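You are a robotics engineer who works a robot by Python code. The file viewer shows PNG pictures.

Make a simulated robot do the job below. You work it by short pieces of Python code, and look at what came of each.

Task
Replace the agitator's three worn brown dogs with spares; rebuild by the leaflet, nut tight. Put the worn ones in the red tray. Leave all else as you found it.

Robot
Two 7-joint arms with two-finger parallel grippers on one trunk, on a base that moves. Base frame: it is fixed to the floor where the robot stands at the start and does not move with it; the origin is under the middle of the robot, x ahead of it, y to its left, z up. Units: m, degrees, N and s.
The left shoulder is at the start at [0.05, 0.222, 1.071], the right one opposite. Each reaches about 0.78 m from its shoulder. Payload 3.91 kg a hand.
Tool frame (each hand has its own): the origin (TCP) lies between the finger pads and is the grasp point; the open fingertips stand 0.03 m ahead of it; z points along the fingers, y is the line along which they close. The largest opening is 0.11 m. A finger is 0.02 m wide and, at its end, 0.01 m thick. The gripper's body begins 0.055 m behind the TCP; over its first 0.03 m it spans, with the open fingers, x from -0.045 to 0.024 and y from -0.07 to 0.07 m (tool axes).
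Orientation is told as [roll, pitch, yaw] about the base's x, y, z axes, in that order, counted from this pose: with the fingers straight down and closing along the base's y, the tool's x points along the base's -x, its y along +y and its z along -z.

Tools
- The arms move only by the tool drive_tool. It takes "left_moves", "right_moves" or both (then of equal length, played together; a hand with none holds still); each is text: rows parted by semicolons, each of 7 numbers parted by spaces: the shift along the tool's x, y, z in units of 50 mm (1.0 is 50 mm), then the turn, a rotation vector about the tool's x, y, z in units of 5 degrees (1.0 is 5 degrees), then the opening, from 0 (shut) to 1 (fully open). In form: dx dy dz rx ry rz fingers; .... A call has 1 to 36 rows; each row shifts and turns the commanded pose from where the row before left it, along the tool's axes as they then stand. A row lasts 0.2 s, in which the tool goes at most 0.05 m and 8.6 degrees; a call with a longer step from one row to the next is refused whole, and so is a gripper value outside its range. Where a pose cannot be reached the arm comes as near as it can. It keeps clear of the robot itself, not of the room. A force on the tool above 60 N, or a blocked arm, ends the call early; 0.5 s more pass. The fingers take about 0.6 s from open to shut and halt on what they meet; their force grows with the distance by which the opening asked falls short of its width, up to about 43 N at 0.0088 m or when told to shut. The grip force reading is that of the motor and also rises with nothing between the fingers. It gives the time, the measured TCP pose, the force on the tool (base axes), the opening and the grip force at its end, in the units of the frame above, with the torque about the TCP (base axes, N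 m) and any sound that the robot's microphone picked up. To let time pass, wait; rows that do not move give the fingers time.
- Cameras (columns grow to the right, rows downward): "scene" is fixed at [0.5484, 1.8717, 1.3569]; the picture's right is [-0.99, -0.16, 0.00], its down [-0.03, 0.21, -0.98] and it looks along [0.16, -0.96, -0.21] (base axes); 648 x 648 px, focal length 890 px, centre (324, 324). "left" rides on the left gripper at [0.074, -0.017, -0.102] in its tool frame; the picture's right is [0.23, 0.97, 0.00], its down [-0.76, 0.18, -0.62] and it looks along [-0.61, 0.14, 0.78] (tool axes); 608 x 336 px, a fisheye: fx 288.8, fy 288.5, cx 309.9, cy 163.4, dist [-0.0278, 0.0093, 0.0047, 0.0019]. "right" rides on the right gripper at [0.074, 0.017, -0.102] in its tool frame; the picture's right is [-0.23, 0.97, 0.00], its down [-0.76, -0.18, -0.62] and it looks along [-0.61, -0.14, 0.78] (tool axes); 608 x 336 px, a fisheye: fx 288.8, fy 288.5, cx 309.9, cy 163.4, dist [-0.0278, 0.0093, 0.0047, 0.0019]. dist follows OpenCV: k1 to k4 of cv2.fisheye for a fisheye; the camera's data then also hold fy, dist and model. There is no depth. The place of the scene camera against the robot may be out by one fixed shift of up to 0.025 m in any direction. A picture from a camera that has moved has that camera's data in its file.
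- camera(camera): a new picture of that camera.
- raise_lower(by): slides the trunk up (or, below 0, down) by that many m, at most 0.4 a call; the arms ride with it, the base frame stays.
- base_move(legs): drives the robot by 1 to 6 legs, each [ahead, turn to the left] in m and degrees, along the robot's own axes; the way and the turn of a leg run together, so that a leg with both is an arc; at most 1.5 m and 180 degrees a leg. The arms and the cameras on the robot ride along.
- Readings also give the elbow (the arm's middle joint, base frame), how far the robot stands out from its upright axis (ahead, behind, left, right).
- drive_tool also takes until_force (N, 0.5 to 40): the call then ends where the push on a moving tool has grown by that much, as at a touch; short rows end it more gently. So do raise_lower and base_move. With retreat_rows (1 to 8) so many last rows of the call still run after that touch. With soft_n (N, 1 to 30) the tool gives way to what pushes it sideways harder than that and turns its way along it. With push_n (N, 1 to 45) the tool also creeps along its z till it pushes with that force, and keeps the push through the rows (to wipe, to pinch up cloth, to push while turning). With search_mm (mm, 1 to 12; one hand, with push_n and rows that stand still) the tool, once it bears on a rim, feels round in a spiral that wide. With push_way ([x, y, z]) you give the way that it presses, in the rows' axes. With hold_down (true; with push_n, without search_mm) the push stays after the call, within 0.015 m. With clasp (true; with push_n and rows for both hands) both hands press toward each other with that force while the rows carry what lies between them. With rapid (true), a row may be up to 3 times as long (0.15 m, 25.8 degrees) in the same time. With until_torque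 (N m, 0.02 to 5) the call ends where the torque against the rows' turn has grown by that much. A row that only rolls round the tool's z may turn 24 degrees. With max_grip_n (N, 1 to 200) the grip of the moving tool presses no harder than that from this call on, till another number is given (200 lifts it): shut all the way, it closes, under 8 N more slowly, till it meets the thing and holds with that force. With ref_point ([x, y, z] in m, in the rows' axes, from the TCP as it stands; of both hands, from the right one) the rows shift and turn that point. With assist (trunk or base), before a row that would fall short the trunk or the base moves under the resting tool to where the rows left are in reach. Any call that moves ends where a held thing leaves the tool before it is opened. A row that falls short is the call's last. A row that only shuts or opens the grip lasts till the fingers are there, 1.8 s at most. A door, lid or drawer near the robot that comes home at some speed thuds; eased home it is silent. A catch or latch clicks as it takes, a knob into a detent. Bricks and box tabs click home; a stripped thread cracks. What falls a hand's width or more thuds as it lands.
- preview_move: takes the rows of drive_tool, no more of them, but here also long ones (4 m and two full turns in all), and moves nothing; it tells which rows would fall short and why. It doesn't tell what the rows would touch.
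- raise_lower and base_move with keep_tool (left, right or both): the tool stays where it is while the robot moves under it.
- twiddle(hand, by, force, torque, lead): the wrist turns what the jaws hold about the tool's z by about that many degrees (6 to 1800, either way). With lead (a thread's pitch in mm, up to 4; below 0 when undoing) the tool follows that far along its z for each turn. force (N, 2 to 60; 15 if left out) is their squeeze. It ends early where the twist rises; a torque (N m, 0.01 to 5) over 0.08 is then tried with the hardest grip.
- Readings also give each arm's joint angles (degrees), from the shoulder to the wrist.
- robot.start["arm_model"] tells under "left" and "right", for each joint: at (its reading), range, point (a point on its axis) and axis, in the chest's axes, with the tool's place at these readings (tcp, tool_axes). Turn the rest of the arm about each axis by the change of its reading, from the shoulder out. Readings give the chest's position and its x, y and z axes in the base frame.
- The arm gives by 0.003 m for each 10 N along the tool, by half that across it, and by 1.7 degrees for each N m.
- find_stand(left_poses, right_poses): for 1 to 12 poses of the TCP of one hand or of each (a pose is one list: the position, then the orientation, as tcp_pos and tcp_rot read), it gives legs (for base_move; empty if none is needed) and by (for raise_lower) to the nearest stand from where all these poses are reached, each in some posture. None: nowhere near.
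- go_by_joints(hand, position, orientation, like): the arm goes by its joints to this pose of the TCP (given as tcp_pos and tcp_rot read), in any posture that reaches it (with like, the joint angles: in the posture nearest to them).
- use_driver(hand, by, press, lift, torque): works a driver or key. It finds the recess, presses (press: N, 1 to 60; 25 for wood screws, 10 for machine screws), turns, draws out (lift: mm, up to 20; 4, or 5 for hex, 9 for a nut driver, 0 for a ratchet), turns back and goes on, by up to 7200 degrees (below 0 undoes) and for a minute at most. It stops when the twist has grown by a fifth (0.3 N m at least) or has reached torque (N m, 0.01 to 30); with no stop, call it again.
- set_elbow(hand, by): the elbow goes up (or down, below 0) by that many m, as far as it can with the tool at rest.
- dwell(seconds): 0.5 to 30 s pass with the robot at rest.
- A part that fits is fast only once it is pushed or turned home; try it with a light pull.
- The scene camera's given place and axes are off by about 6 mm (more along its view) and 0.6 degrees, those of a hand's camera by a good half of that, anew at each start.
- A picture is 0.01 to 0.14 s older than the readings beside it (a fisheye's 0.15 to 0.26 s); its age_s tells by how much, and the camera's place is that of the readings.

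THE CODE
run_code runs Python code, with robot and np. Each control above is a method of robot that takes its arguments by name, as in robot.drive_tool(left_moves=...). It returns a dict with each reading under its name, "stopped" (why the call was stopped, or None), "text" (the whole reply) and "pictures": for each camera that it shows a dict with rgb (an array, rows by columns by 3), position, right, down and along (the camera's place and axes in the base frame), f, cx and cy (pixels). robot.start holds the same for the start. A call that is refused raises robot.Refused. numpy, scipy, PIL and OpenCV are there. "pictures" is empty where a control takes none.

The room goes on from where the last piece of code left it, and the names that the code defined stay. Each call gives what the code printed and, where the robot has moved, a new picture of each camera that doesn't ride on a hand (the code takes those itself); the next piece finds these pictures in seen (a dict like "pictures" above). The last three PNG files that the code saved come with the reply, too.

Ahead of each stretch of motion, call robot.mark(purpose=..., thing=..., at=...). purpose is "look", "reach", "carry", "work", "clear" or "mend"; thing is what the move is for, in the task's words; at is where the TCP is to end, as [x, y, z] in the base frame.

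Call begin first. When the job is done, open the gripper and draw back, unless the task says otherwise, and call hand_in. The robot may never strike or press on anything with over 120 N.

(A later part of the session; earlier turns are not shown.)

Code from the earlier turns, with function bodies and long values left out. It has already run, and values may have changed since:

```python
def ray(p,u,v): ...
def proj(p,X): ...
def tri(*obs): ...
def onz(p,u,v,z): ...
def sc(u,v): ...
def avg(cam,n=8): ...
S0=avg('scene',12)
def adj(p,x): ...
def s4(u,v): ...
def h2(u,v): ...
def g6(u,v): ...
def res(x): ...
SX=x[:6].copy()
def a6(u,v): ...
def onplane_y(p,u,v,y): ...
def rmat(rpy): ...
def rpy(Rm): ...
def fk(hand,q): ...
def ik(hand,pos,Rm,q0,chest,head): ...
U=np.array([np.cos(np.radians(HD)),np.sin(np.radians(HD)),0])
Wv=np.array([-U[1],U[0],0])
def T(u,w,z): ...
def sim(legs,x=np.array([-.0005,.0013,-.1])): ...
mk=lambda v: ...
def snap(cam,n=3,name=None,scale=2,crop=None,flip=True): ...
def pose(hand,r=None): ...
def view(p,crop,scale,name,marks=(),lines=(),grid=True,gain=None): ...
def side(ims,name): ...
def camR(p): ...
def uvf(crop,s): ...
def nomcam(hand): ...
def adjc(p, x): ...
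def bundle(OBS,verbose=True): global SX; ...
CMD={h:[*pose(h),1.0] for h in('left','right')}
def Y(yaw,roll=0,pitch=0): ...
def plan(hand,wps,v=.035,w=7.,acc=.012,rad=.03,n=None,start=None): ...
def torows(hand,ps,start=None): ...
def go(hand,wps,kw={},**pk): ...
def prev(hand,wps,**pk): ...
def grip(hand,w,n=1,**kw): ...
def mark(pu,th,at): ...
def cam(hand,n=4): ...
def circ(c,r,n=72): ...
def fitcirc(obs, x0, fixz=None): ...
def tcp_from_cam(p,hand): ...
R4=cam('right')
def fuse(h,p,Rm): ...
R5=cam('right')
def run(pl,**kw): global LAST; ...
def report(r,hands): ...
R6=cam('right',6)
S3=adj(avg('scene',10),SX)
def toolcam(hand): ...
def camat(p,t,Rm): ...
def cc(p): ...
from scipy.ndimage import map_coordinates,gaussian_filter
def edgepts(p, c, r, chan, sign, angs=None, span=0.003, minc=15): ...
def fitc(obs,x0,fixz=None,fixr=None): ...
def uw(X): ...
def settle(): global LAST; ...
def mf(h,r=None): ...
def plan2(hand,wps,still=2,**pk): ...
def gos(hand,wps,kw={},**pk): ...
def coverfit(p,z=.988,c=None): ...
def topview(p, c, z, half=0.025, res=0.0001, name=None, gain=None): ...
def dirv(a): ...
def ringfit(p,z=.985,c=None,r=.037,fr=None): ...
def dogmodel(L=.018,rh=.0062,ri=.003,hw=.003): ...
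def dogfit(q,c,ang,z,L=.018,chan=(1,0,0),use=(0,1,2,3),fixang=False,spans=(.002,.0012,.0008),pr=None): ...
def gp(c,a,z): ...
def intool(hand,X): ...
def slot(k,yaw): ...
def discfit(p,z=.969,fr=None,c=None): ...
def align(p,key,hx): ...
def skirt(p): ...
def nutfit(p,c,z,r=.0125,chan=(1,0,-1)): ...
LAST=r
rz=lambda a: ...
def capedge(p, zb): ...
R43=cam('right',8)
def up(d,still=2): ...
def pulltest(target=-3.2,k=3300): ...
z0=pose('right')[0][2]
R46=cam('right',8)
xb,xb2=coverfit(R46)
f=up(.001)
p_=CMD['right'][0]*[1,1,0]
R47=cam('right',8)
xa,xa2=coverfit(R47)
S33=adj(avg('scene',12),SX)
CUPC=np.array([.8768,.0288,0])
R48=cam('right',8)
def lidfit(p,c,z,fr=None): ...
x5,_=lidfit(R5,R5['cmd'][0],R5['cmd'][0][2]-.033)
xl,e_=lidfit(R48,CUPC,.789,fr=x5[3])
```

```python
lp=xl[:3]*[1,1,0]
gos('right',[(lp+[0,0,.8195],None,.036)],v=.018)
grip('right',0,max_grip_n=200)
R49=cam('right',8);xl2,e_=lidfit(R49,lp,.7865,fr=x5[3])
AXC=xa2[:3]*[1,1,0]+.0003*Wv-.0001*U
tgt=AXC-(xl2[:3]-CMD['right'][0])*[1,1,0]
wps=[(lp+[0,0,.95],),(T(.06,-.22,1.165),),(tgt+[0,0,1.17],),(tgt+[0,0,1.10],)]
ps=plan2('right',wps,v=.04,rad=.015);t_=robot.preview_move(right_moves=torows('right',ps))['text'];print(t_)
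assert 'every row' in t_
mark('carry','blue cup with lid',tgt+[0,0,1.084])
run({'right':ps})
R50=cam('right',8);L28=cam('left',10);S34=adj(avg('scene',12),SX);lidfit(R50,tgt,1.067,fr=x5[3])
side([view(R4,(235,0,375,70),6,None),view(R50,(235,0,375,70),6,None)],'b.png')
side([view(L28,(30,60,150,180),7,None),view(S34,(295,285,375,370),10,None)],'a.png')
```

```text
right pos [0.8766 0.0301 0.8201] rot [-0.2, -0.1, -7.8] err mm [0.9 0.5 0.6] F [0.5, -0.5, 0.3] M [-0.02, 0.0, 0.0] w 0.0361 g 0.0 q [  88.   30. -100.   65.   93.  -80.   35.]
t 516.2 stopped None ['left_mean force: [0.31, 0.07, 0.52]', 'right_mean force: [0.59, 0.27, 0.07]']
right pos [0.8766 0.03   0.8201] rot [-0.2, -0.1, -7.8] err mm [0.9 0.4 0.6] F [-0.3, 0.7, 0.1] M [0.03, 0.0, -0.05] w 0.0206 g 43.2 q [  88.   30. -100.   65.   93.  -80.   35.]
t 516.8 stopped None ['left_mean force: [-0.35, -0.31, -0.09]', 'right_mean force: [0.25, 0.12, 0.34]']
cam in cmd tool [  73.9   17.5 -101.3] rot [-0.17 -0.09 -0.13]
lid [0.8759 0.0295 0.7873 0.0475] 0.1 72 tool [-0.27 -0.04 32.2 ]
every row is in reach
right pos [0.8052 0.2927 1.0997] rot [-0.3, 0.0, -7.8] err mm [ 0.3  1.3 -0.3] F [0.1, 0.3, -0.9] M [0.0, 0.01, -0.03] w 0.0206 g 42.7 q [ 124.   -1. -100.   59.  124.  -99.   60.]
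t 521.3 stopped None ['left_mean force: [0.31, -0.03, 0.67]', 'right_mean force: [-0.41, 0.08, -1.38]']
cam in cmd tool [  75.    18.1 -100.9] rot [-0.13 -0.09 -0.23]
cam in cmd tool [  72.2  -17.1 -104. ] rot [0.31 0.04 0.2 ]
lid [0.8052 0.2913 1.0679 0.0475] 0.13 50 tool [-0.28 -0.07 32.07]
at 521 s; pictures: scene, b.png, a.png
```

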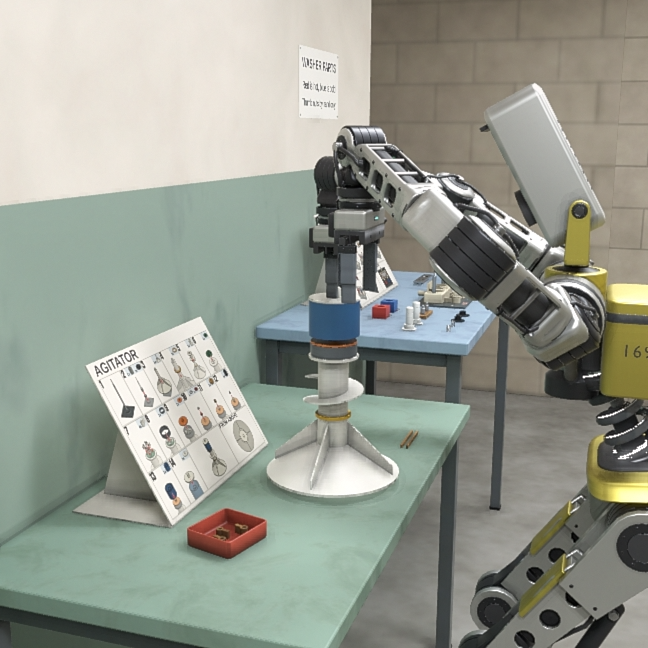

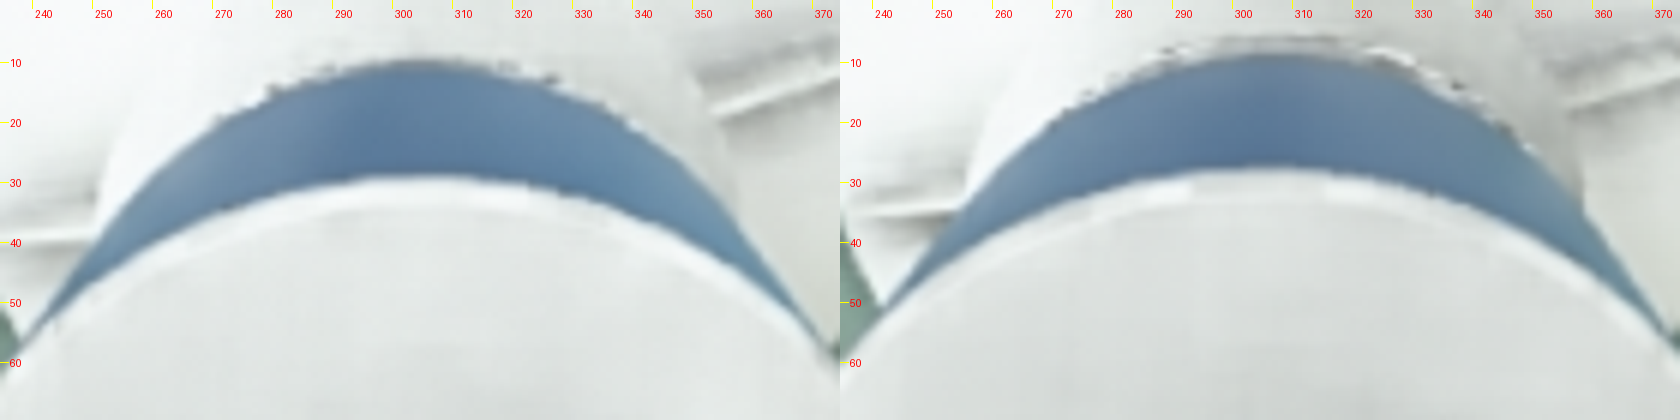

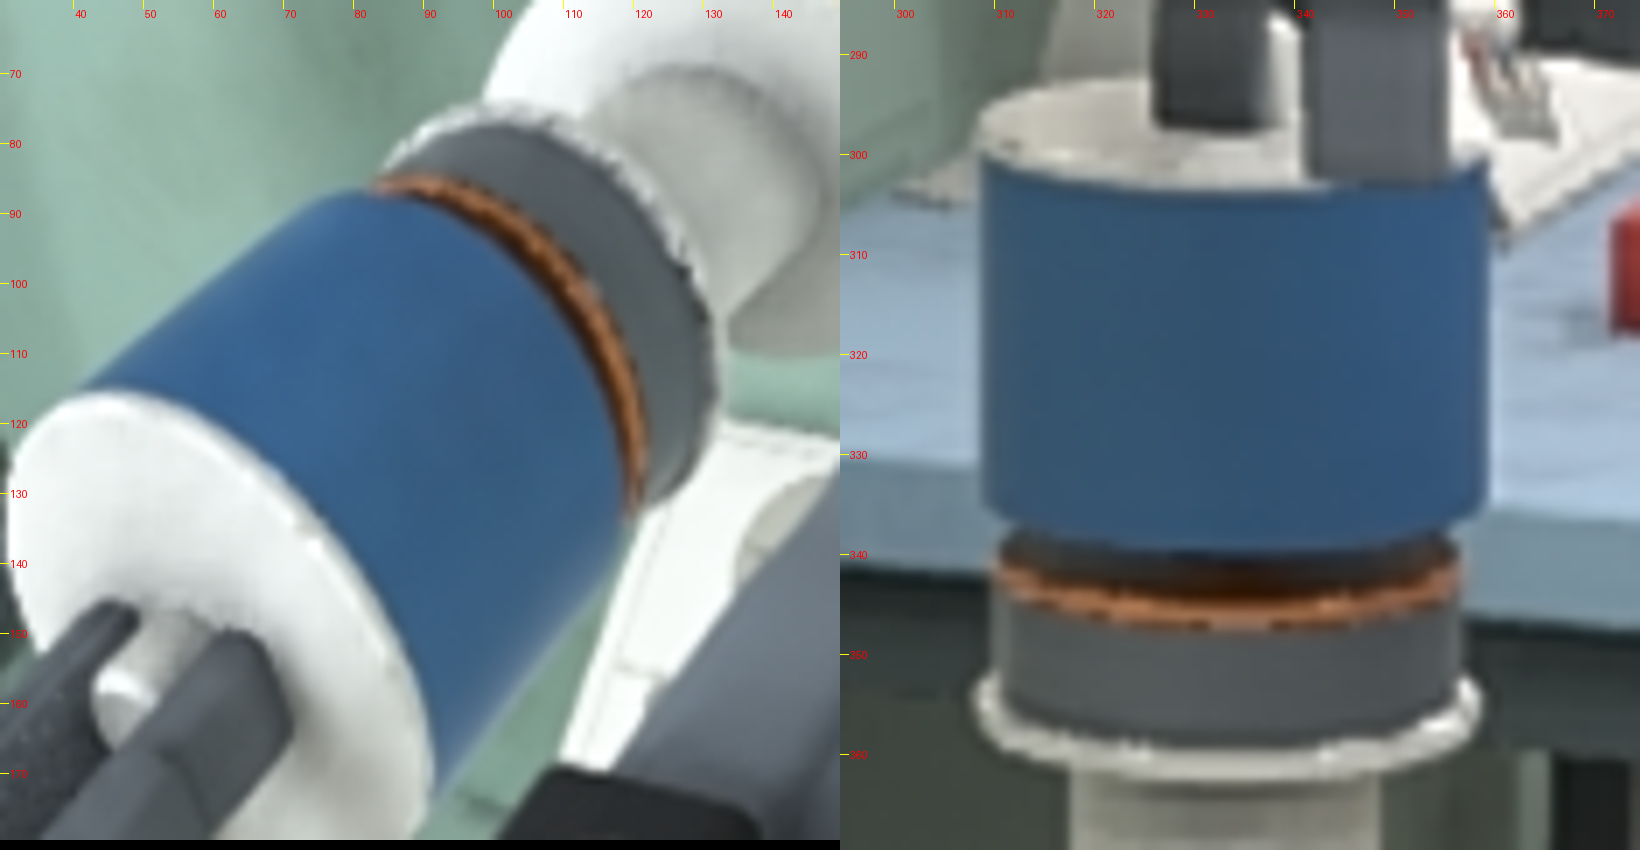

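```python
def sil(q,z,r,chan,sign,span=.004):
    # offset of a vertical cylinder across the line of sight, from its two silhouette edges
    c=T(0,0,z);v=c-q['position'];v[2]=0;v/=np.linalg.norm(v);n=np.array([-v[1],v[0],0]);D=np.linalg.norm((c-q['position'])[:2])
    im=gaussian_filter(q['rgb'].astype(float)@np.array(chan,float),.5);out=[]
    for s in(1,-1):
        rs=np.linspace(r-span,r+span,81);X=c+np.outer(rs*s*np.sqrt(1-(r/D)**2),n)-v*r*r/D;uv=proj(q,X)
        val=map_coordinates(im,[uv[:,1],uv[:,0]],order=3);g=np.abs(np.gradient(val));g=g**2;out.append(s*(g@rs)/g.sum())
    return round((out[0]+out[1])*500,2),round((out[0]-out[1])*500,2),(round(n@U,2),round(n@Wv,2))
for nm,q in(('left',cc(L28)),('scene',S34),('scene0',adj(S0,SX))):
    print(nm)
    for z in((1.0,1.01,1.02,1.04)):print(' cup',z,sil(q,z,.047,(1,0,0),1))
    for z in(.968,.974,.979):print(' ring',z,sil(q,z,.043,(1,1,1),1,.003))
for n,p in dict(R47=R47,R43=R43,R50=R50).items():print(n,skirt(p))
```

```text
left
 cup 1.0 (np.float64(1.23), np.float64(48.09), (np.float64(0.77), np.float64(0.64)))
 cup 1.01 (np.float64(-1.27), np.float64(45.75), (np.float64(0.77), np.float64(0.64)))
 cup 1.02 (np.float64(-1.25), np.float64(45.7), (np.float64(0.77), np.float64(0.64)))
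 cup 1.04 (np.float64(-1.14), np.float64(45.8), (np.float64(0.77), np.float64(0.64)))
 ring 0.968 (np.float64(0.37), np.float64(43.85), (np.float64(0.77), np.float64(0.64)))
 ring 0.974 (np.float64(-0.05), np.float64(42.94), (np.float64(0.77), np.float64(0.64)))
 ring 0.979 (np.float64(1.27), np.float64(42.94), (np.float64(0.77), np.float64(0.64)))
scene
 cup 1.0 (np.float64(-1.51), np.float64(46.37), (np.float64(0.95), np.float64(0.3)))
 cup 1.01 (np.float64(-1.3), np.float64(46.38), (np.float64(0.95), np.float64(0.3)))
 cup 1.02 (np.float64(-1.2), np.float64(46.3), (np.float64(0.95), np.float64(0.3)))
 cup 1.04 (np.float64(-1.03), np.float64(46.2), (np.float64(0.95), np.float64(0.3)))
 ring 0.968 (np.float64(-0.46), np.float64(43.4), (np.float64(0.95), np.float64(0.3)))
 ring 0.974 (np.float64(0.75), np.float64(42.25), (np.float64(0.95), np.float64(0.3)))
 ring 0.979 (np.float64(-0.18), np.float64(43.28), (np.float64(0.95), np.float64(0.3)))
scene0
 cup 1.0 (np.float64(-0.87), np.float64(45.9), (np.float64(0.95), np.float64(0.3)))
 cup 1.01 (np.float64(-0.39), np.float64(46.24), (np.float64(0.95), np.float64(0.3)))
 cup 1.02 (np.float64(-0.49), np.float64(46.4), (np.float64(0.95), np.float64(0.3)))
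 cup 1.04 (np.float64(-0.33), np.float64(46.53), (np.float64(0.95), np.float64(0.3)))
 ring 0.968 (np.float64(-0.26), np.float64(43.15), (np.float64(0.95), np.float64(0.3)))
 ring 0.974 (np.float64(-0.02), np.float64(43.22), (np.float64(0.95), np.float64(0.3)))
 ring 0.979 (np.float64(-0.15), np.float64(44.98), (np.float64(0.95), np.float64(0.3)))
R47 (array([ -0.93,  -2.52, 735.  ]), np.float64(0.1262), 0.18, 47)
R43 (array([ -0.94,  -1.31, 735.  ]), np.float64(0.1257), 0.15, 46)
R50 (array([ -1.22,  -0.79, 735.  ]), np.float64(0.1262), 0.19, 40)
at 521 s; pictures: none, as the robot has not moved
```

```python
p_=(CMD['right'][0]+.0005*U+.001*Wv)*[1,1,0]
mark('work','blue cup with lid',p_+[0,0,1.0835])
r=go('right',[(p_+[0,0,1.097],),(p_+[0,0,1.076],)],v=.0025,rad=.001,kw=dict(until_force=5))
R51=cam('right',8);S35=adj(avg('scene',12),SX);lidfit(R51,tgt,1.051,fr=x5[3])
for z in(1.0,1.02):print(sil(S35,z,.047,(1,0,0),1))
side([view(S0,(295,285,375,370),10,None),view(S35,(295,285,375,370),10,None)],'a.png')
```

```text
right pos [0.806  0.2922 1.0893] rot [-0.3, -0.1, -7.8] err mm [ 0.4 -0.1  0. ] F [0.5, 0.9, 0.4] M [-0.1, 0.0, 0.03] w 0.0206 g 42.7 q [ 122.   -1. -100.   60.  123.  -98.   61.]
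t 523.2 stopped stopped in row 7 (right hand): the force on the tool changed by as much as was asked; the commanded pose now lies on the row's line, as far along as the tool got []
cam in cmd tool [ 74.4  18.  -99.7] rot [-0.27 -0.1  -0.23]
lid [0.8059 0.2922 1.0569 0.0475] 0.13 53 tool [-0.33 -0.12 32.42]
(np.float64(-0.35), np.float64(46.11), (np.float64(0.95), np.float64(0.3)))
(np.float64(0.02), np.float64(46.45), (np.float64(0.95), np.float64(0.3)))
at 523 s; pictures: scene, a.png
```

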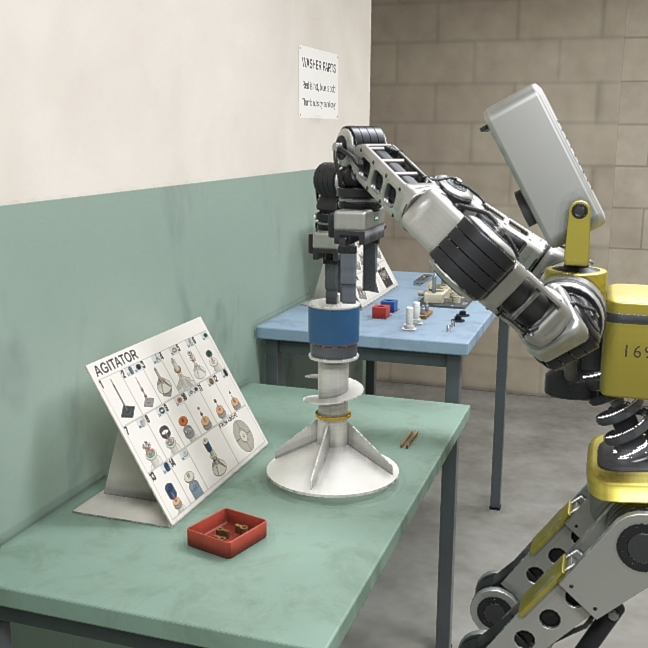

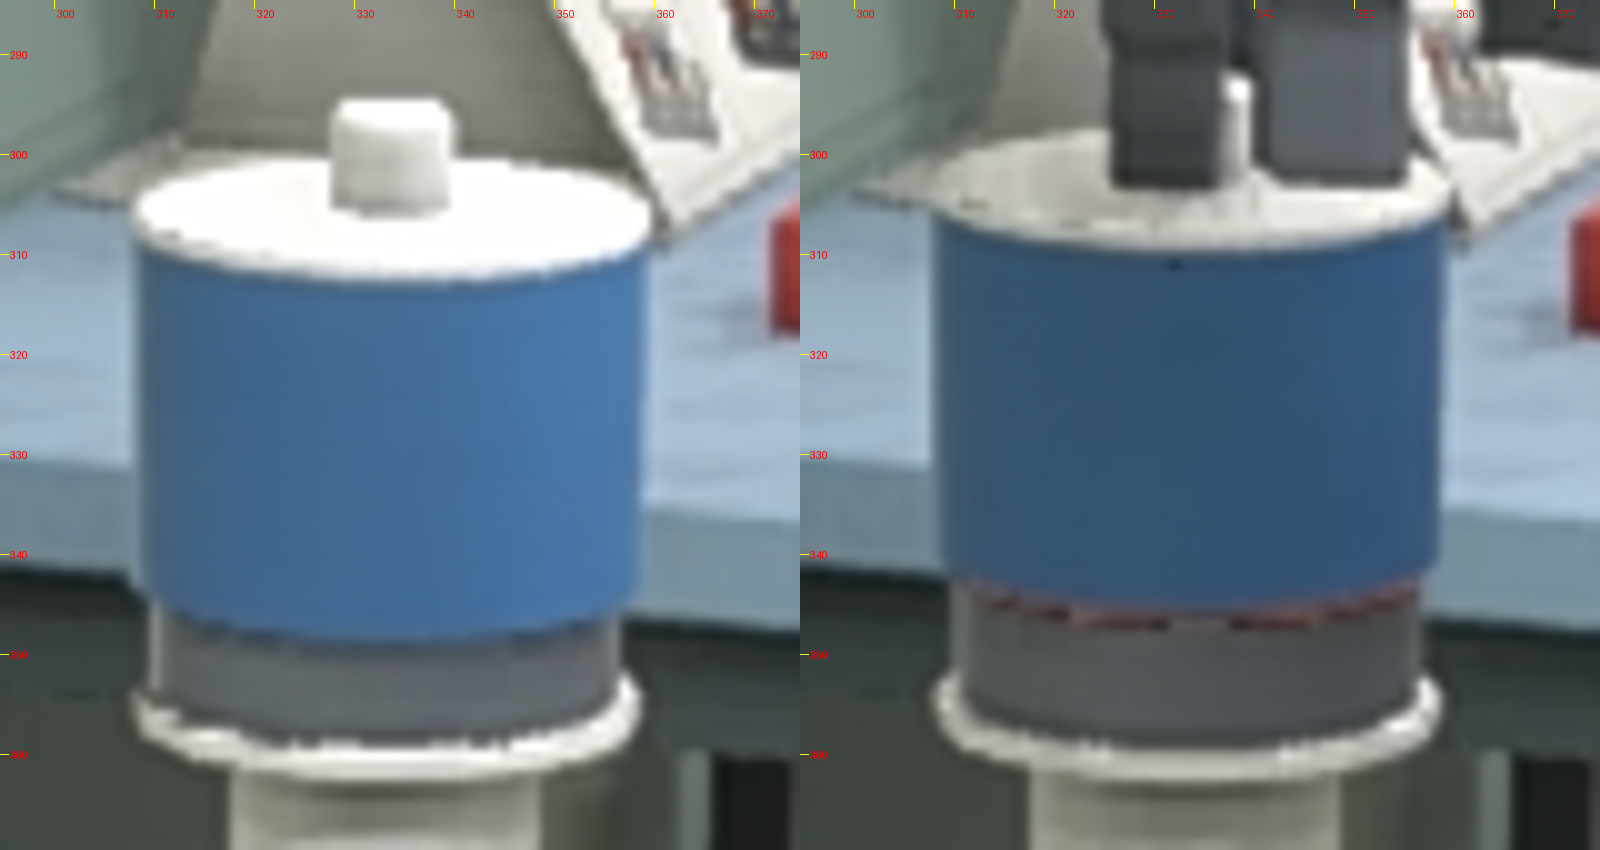

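```python
z=CMD['right'][0][2];p_=p_-.0012*Wv-.0001*U
mark('mend','blue cup with lid',p_+[0,0,1.0835])
run({'right':[(p_+[0,0,z+.001],CMD['right'][1],0.)]*2})
r=go('right',[(p_+[0,0,1.077],)],v=.002,kw=dict(until_force=5))
R52=cam('right',8);S36=adj(avg('scene',12),SX);lidfit(R52,tgt,CMD['right'][0][2]-.032,fr=x5[3])
for z in(1.0,1.02):print(sil(S36,z,.047,(1,0,0),1))
side([view(S0,(295,285,375,370),10,None),view(S36,(295,285,375,370),10,None)],'a.png')
```

```text
right pos [0.8046 0.2913 1.0899] rot [-0.2, -0.1, -7.8] err mm [-0.7  0.1 -0.4] F [0.3, 0.1, -1.0] M [0.02, 0.0, -0.01] w 0.0206 g 43.0 q [ 122.   -1. -100.   60.  123.  -98.   61.]
t 523.9 stopped None []
right pos [0.8045 0.2907 1.0825] rot [-0.2, -0.1, -7.8] err mm [-0.8 -0.5  0. ] F [-0.4, -0.3, -0.1] M [0.04, -0.02, 0.03] w 0.0206 g 43.5 q [ 122.    0. -100.   62.  122.  -97.   61.]
t 525.7 stopped stopped in row 6 (right hand): the force on the tool changed by as much as was asked; the commanded pose now lies on the row's line, as far along as the tool got []
cam in cmd tool [  75.4   17.1 -100.6] rot [-0.21 -0.06 -0.03]
lid [0.8056 0.291  1.0504 0.0475] 0.13 51 tool [-0.28 -0.1  32.1 ]
(np.float64(-1.57), np.float64(46.31), (np.float64(0.95), np.float64(0.3)))
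(np.float64(-1.26), np.float64(46.26), (np.float64(0.95), np.float64(0.3)))
at 526 s; pictures: scene, a.png
```

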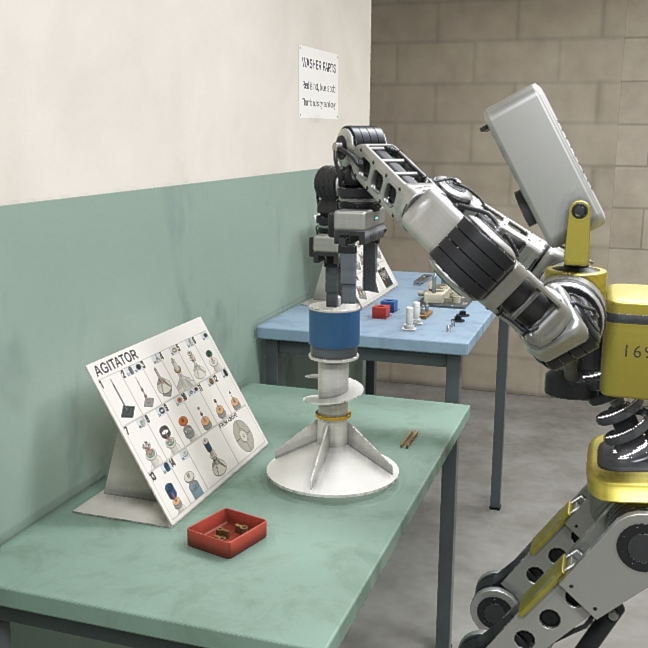

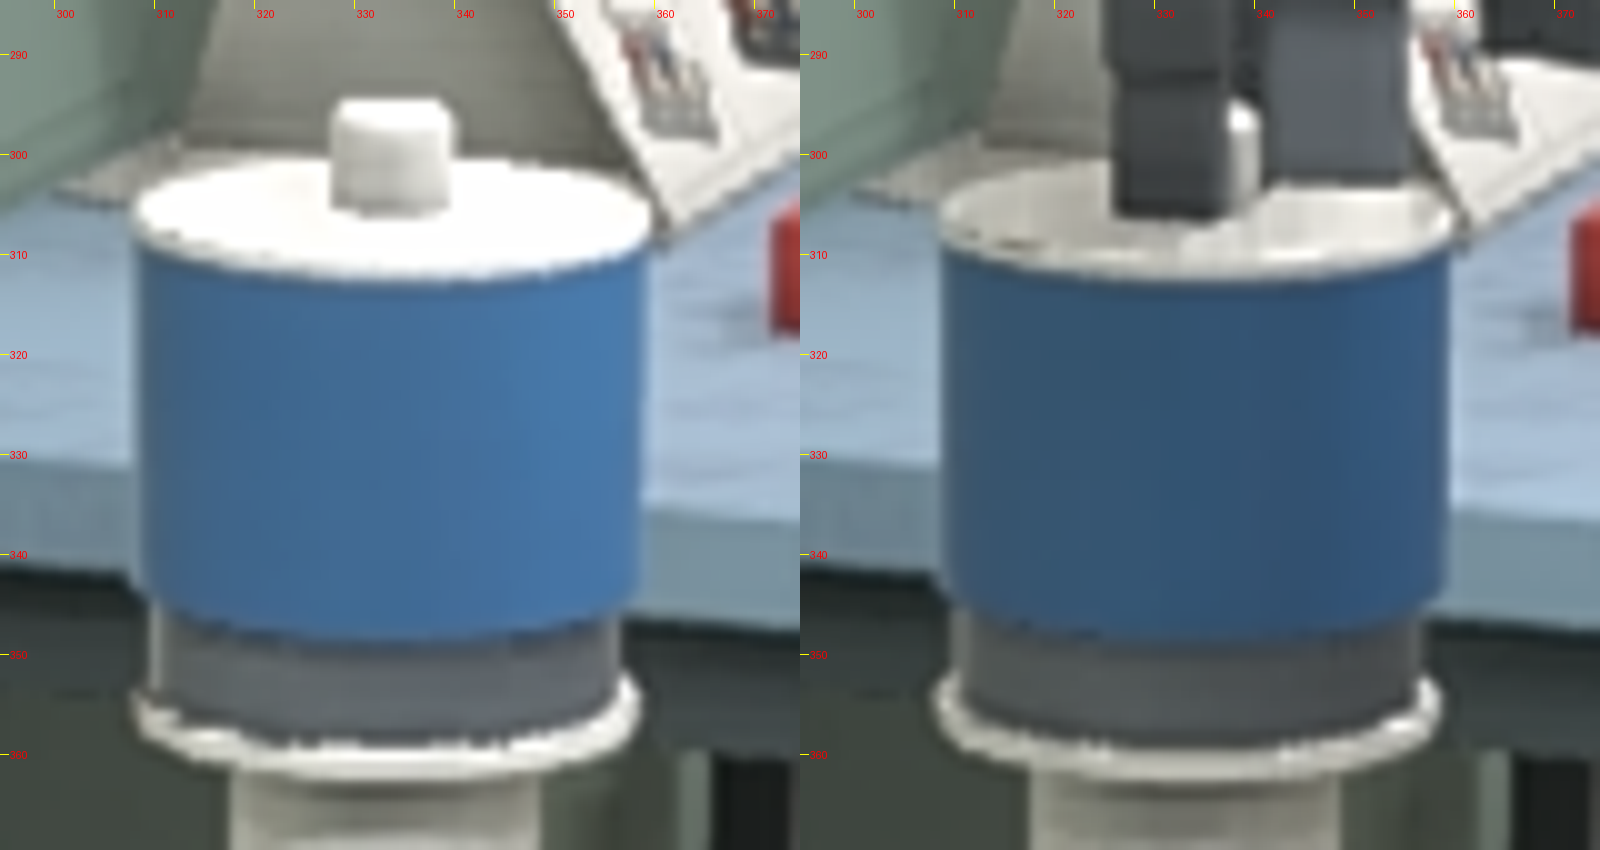

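```python
z=CMD['right'][0][2];p_=p_+.0005*U
mark('work','blue cup with lid',p_+[0,0,z])
r=go('right',[(p_+[0,0,z-.0005],),(p_+[0,0,z-.014],)],v=.003,rad=.0003,kw=dict(until_force=18))
R53=cam('right',8);S37=adj(avg('scene',12),SX);lidfit(R53,tgt,CMD['right'][0][2]-.032,fr=x5[3])
for z in(1.0,1.02):print(sil(S37,z,.047,(1,0,0),1))
side([view(S0,(295,285,375,370),10,None),view(S37,(295,285,375,370),10,None)],'a.png')
```

```text
right pos [0.8063 0.291  1.0836] rot [-0.1, -0.3, -7.7] err mm [ 0.5 -0.1  0. ] F [-0.3, -1.0, -0.2] M [0.07, -0.01, -0.02] w 0.0206 g 43.1 q [122.  -0. -99.  61. 122. -98.  61.]
t 527.2 stopped stopped in row 5 (right hand): the force on the tool changed by as much as was asked; the commanded pose now lies on the row's line, as far along as the tool got []
cam in cmd tool [  74.7   17.2 -100.4] rot [-0.21 -0.02 -0.11]
lid [0.8061 0.2909 1.0514 0.0475] 0.12 52 tool [-0.31 -0.13 32.16]
(np.float64(-0.45), np.float64(45.98), (np.float64(0.95), np.float64(0.3)))
(np.float64(-0.0), np.float64(46.42), (np.float64(0.95), np.float64(0.3)))
at 527 s; pictures: scene, a.png
```

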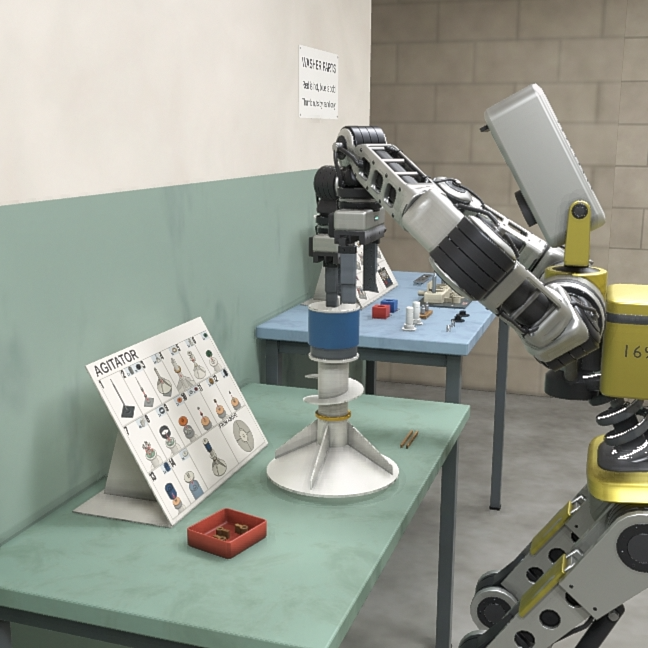

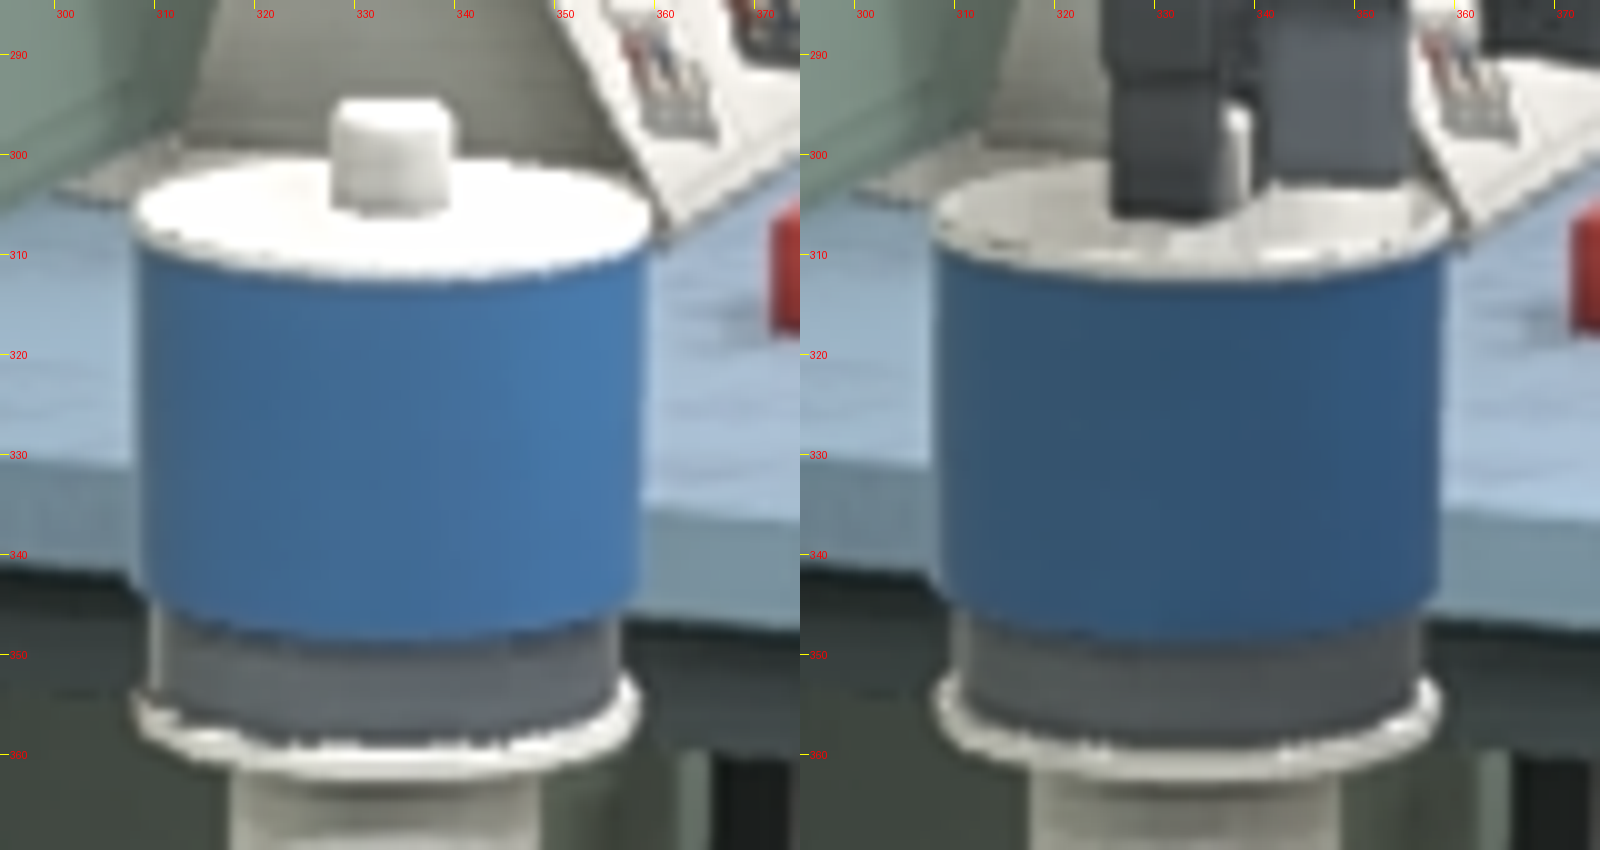

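```python
END=T(-.10,-.16,1.16)
mark('clear','blue cup with lid',END)
grip('right',.045)
gos('right',[(p_+[0,0,1.14],None,.06),(END,None,.11)],v=.035,rad=.02)
R54=cam('right',6);L29=cam('left',6);S38=adj(avg('scene',12),SX)
side([view(S0,(170,280,440,570),3.2,None,grid=False),view(S38,(170,280,440,570),3.2,None,grid=False)],'a.png')
view(L29,(0,0,608,336),2.5,'b.png',grid=False);view(R54,(0,0,608,336),2.5,'c.png',grid=False)
```

```text
right pos [0.8063 0.291  1.0835] rot [0.0, -0.3, -7.7] err mm [ 0.5 -0.1 -0.1] F [0.8, 0.6, 2.2] M [0.03, -0.01, -0.02] w 0.0453 g 0.1 q [122.  -0. -99.  62. 122. -97.  61.]
t 528.2 stopped None ['left_mean force: [-0.25, 0.03, -0.08]', 'right_mean force: [0.12, 0.11, 1.71]']
right pos [0.6824 0.1485 1.1591] rot [0.1, -0.3, -7.8] err mm [ 0.2 -0.5 -0.9] F [0.8, 0.0, 0.2] M [0.0, -0.02, 0.03] w 0.1082 g 0.0 q [ 134.   33.  -93.   96.  130. -106.   68.]
t 530.7 stopped None ['left_mean force: [-0.02, -0.07, 0.23]', 'right_mean force: [-0.03, -0.18, -0.01]']
cam in cmd tool [ 75.2  16.4 -99.9] rot [-0.26  0.39  0.01]
cam in cmd tool [  72.2  -17.1 -104. ] rot [0.32 0.04 0.2 ]
at 531 s; pictures: scene, a.png, b.png, c.png
```

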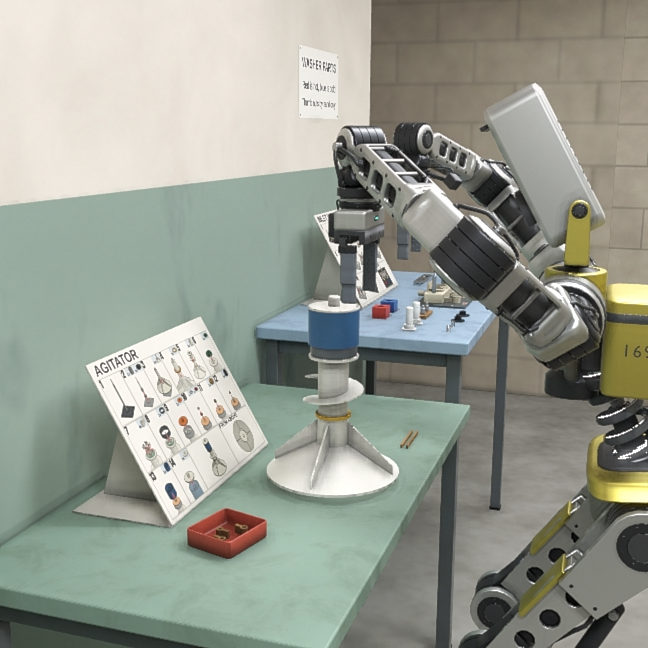

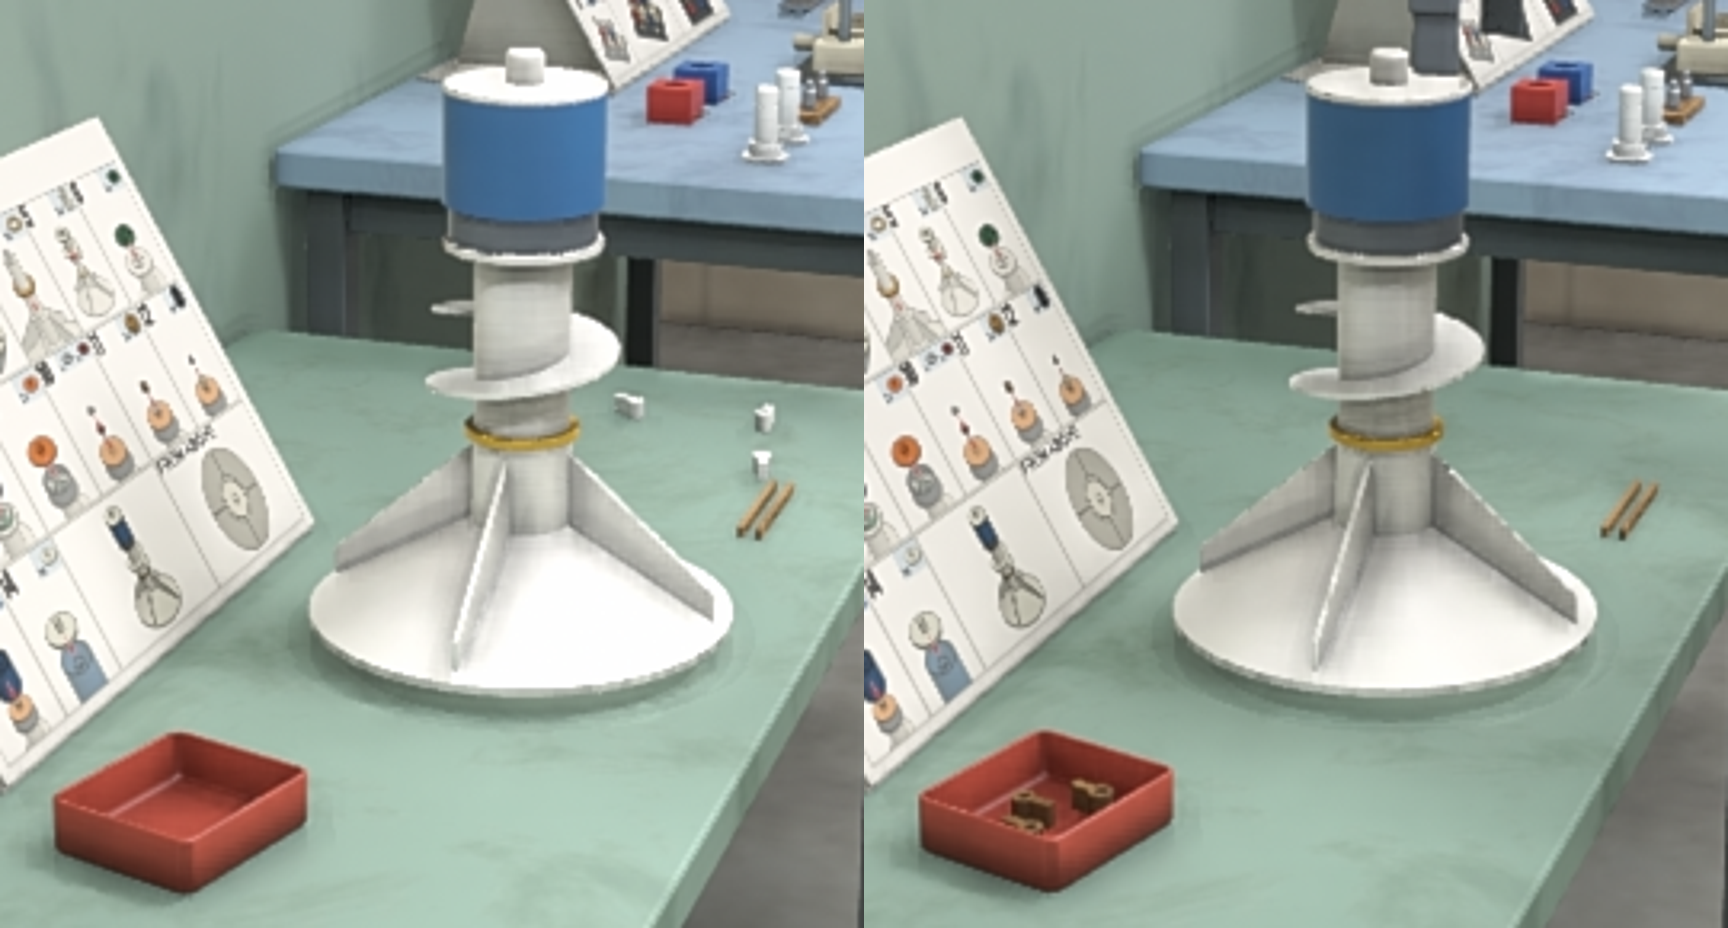

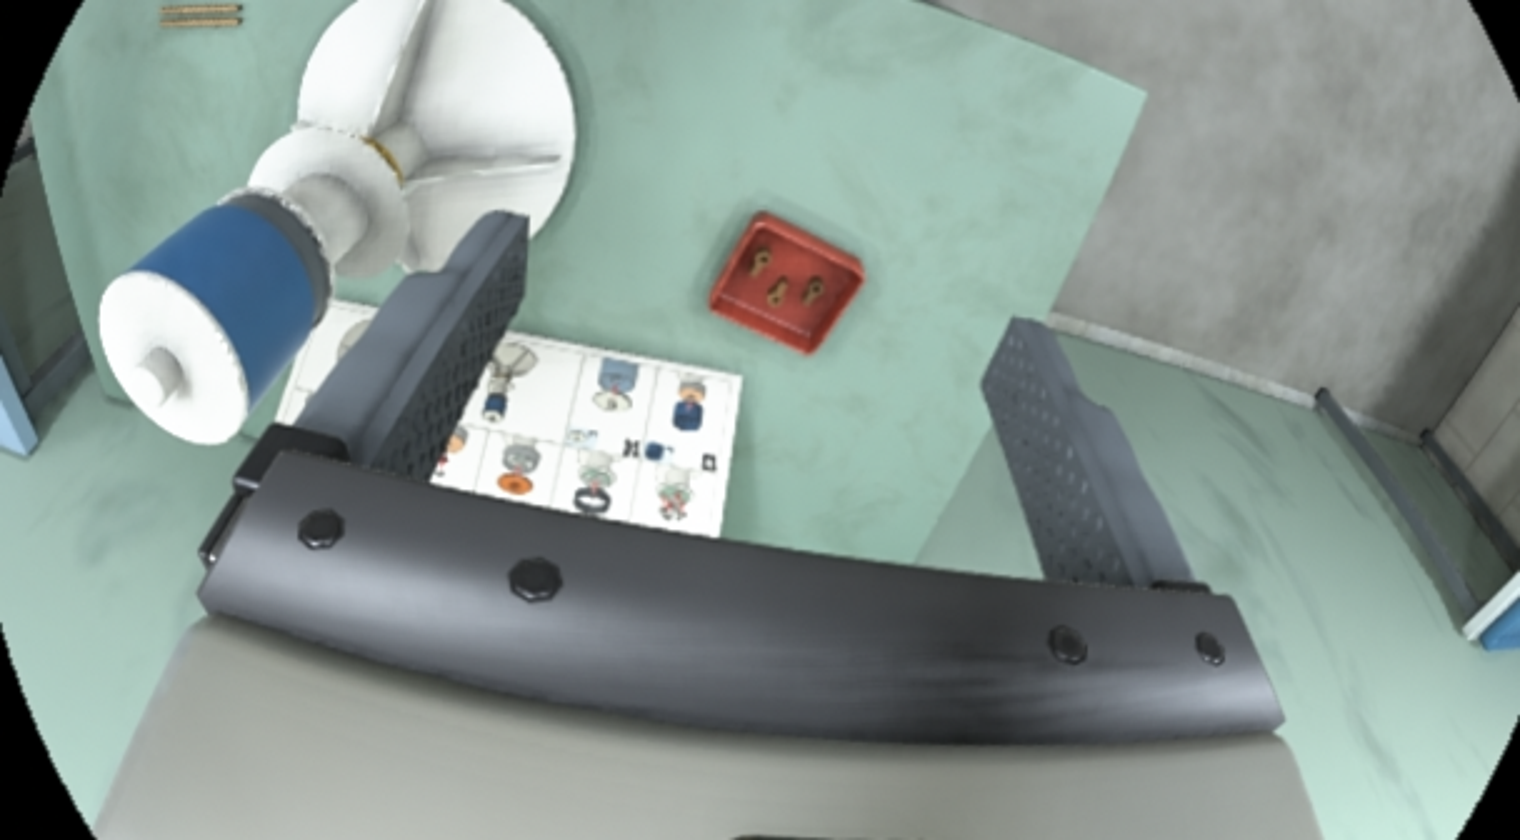

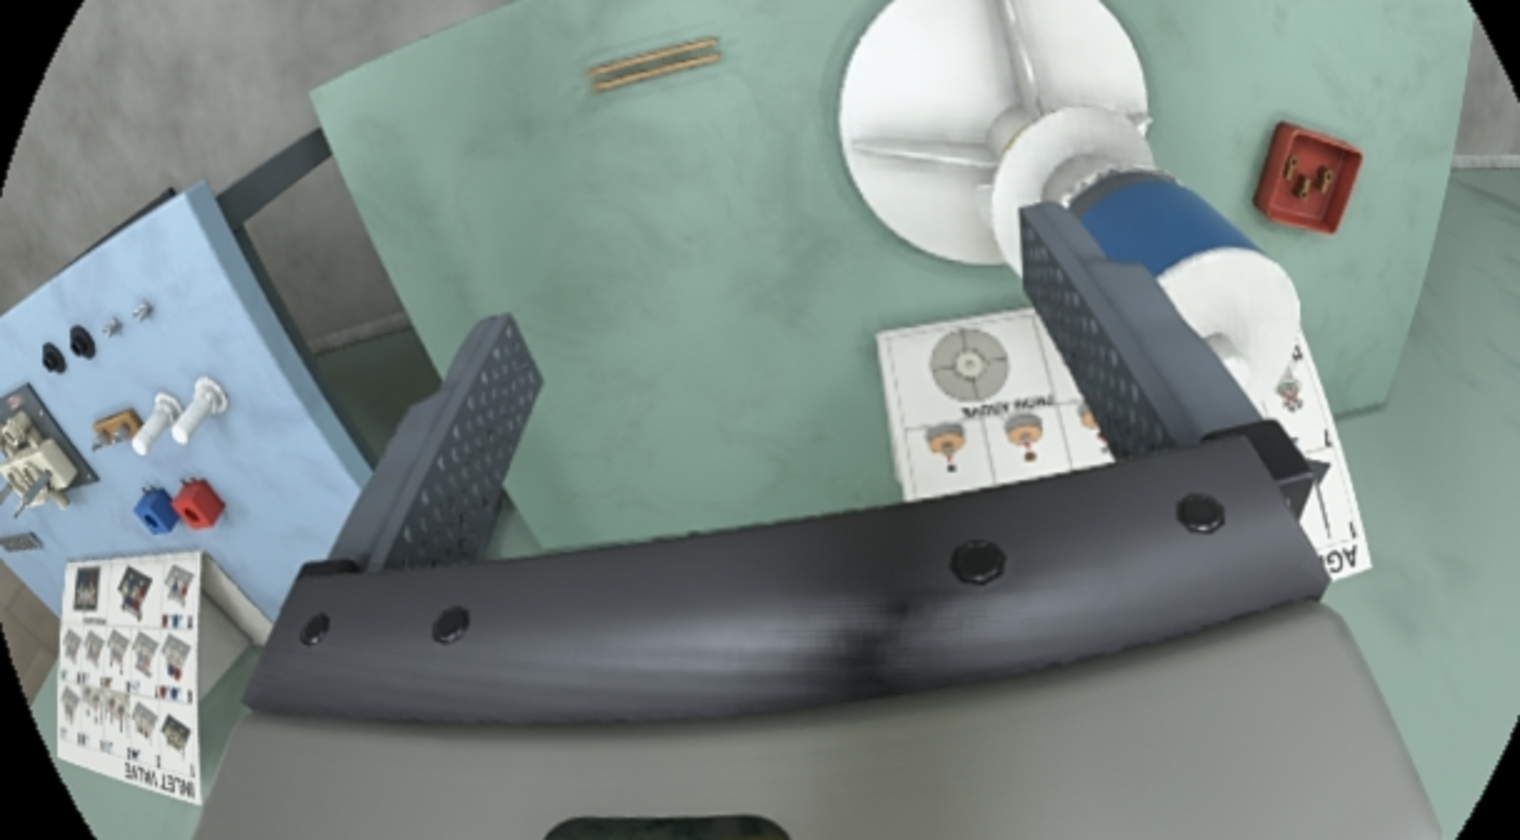

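Request:
hand_in()

```text
Handed in.
```

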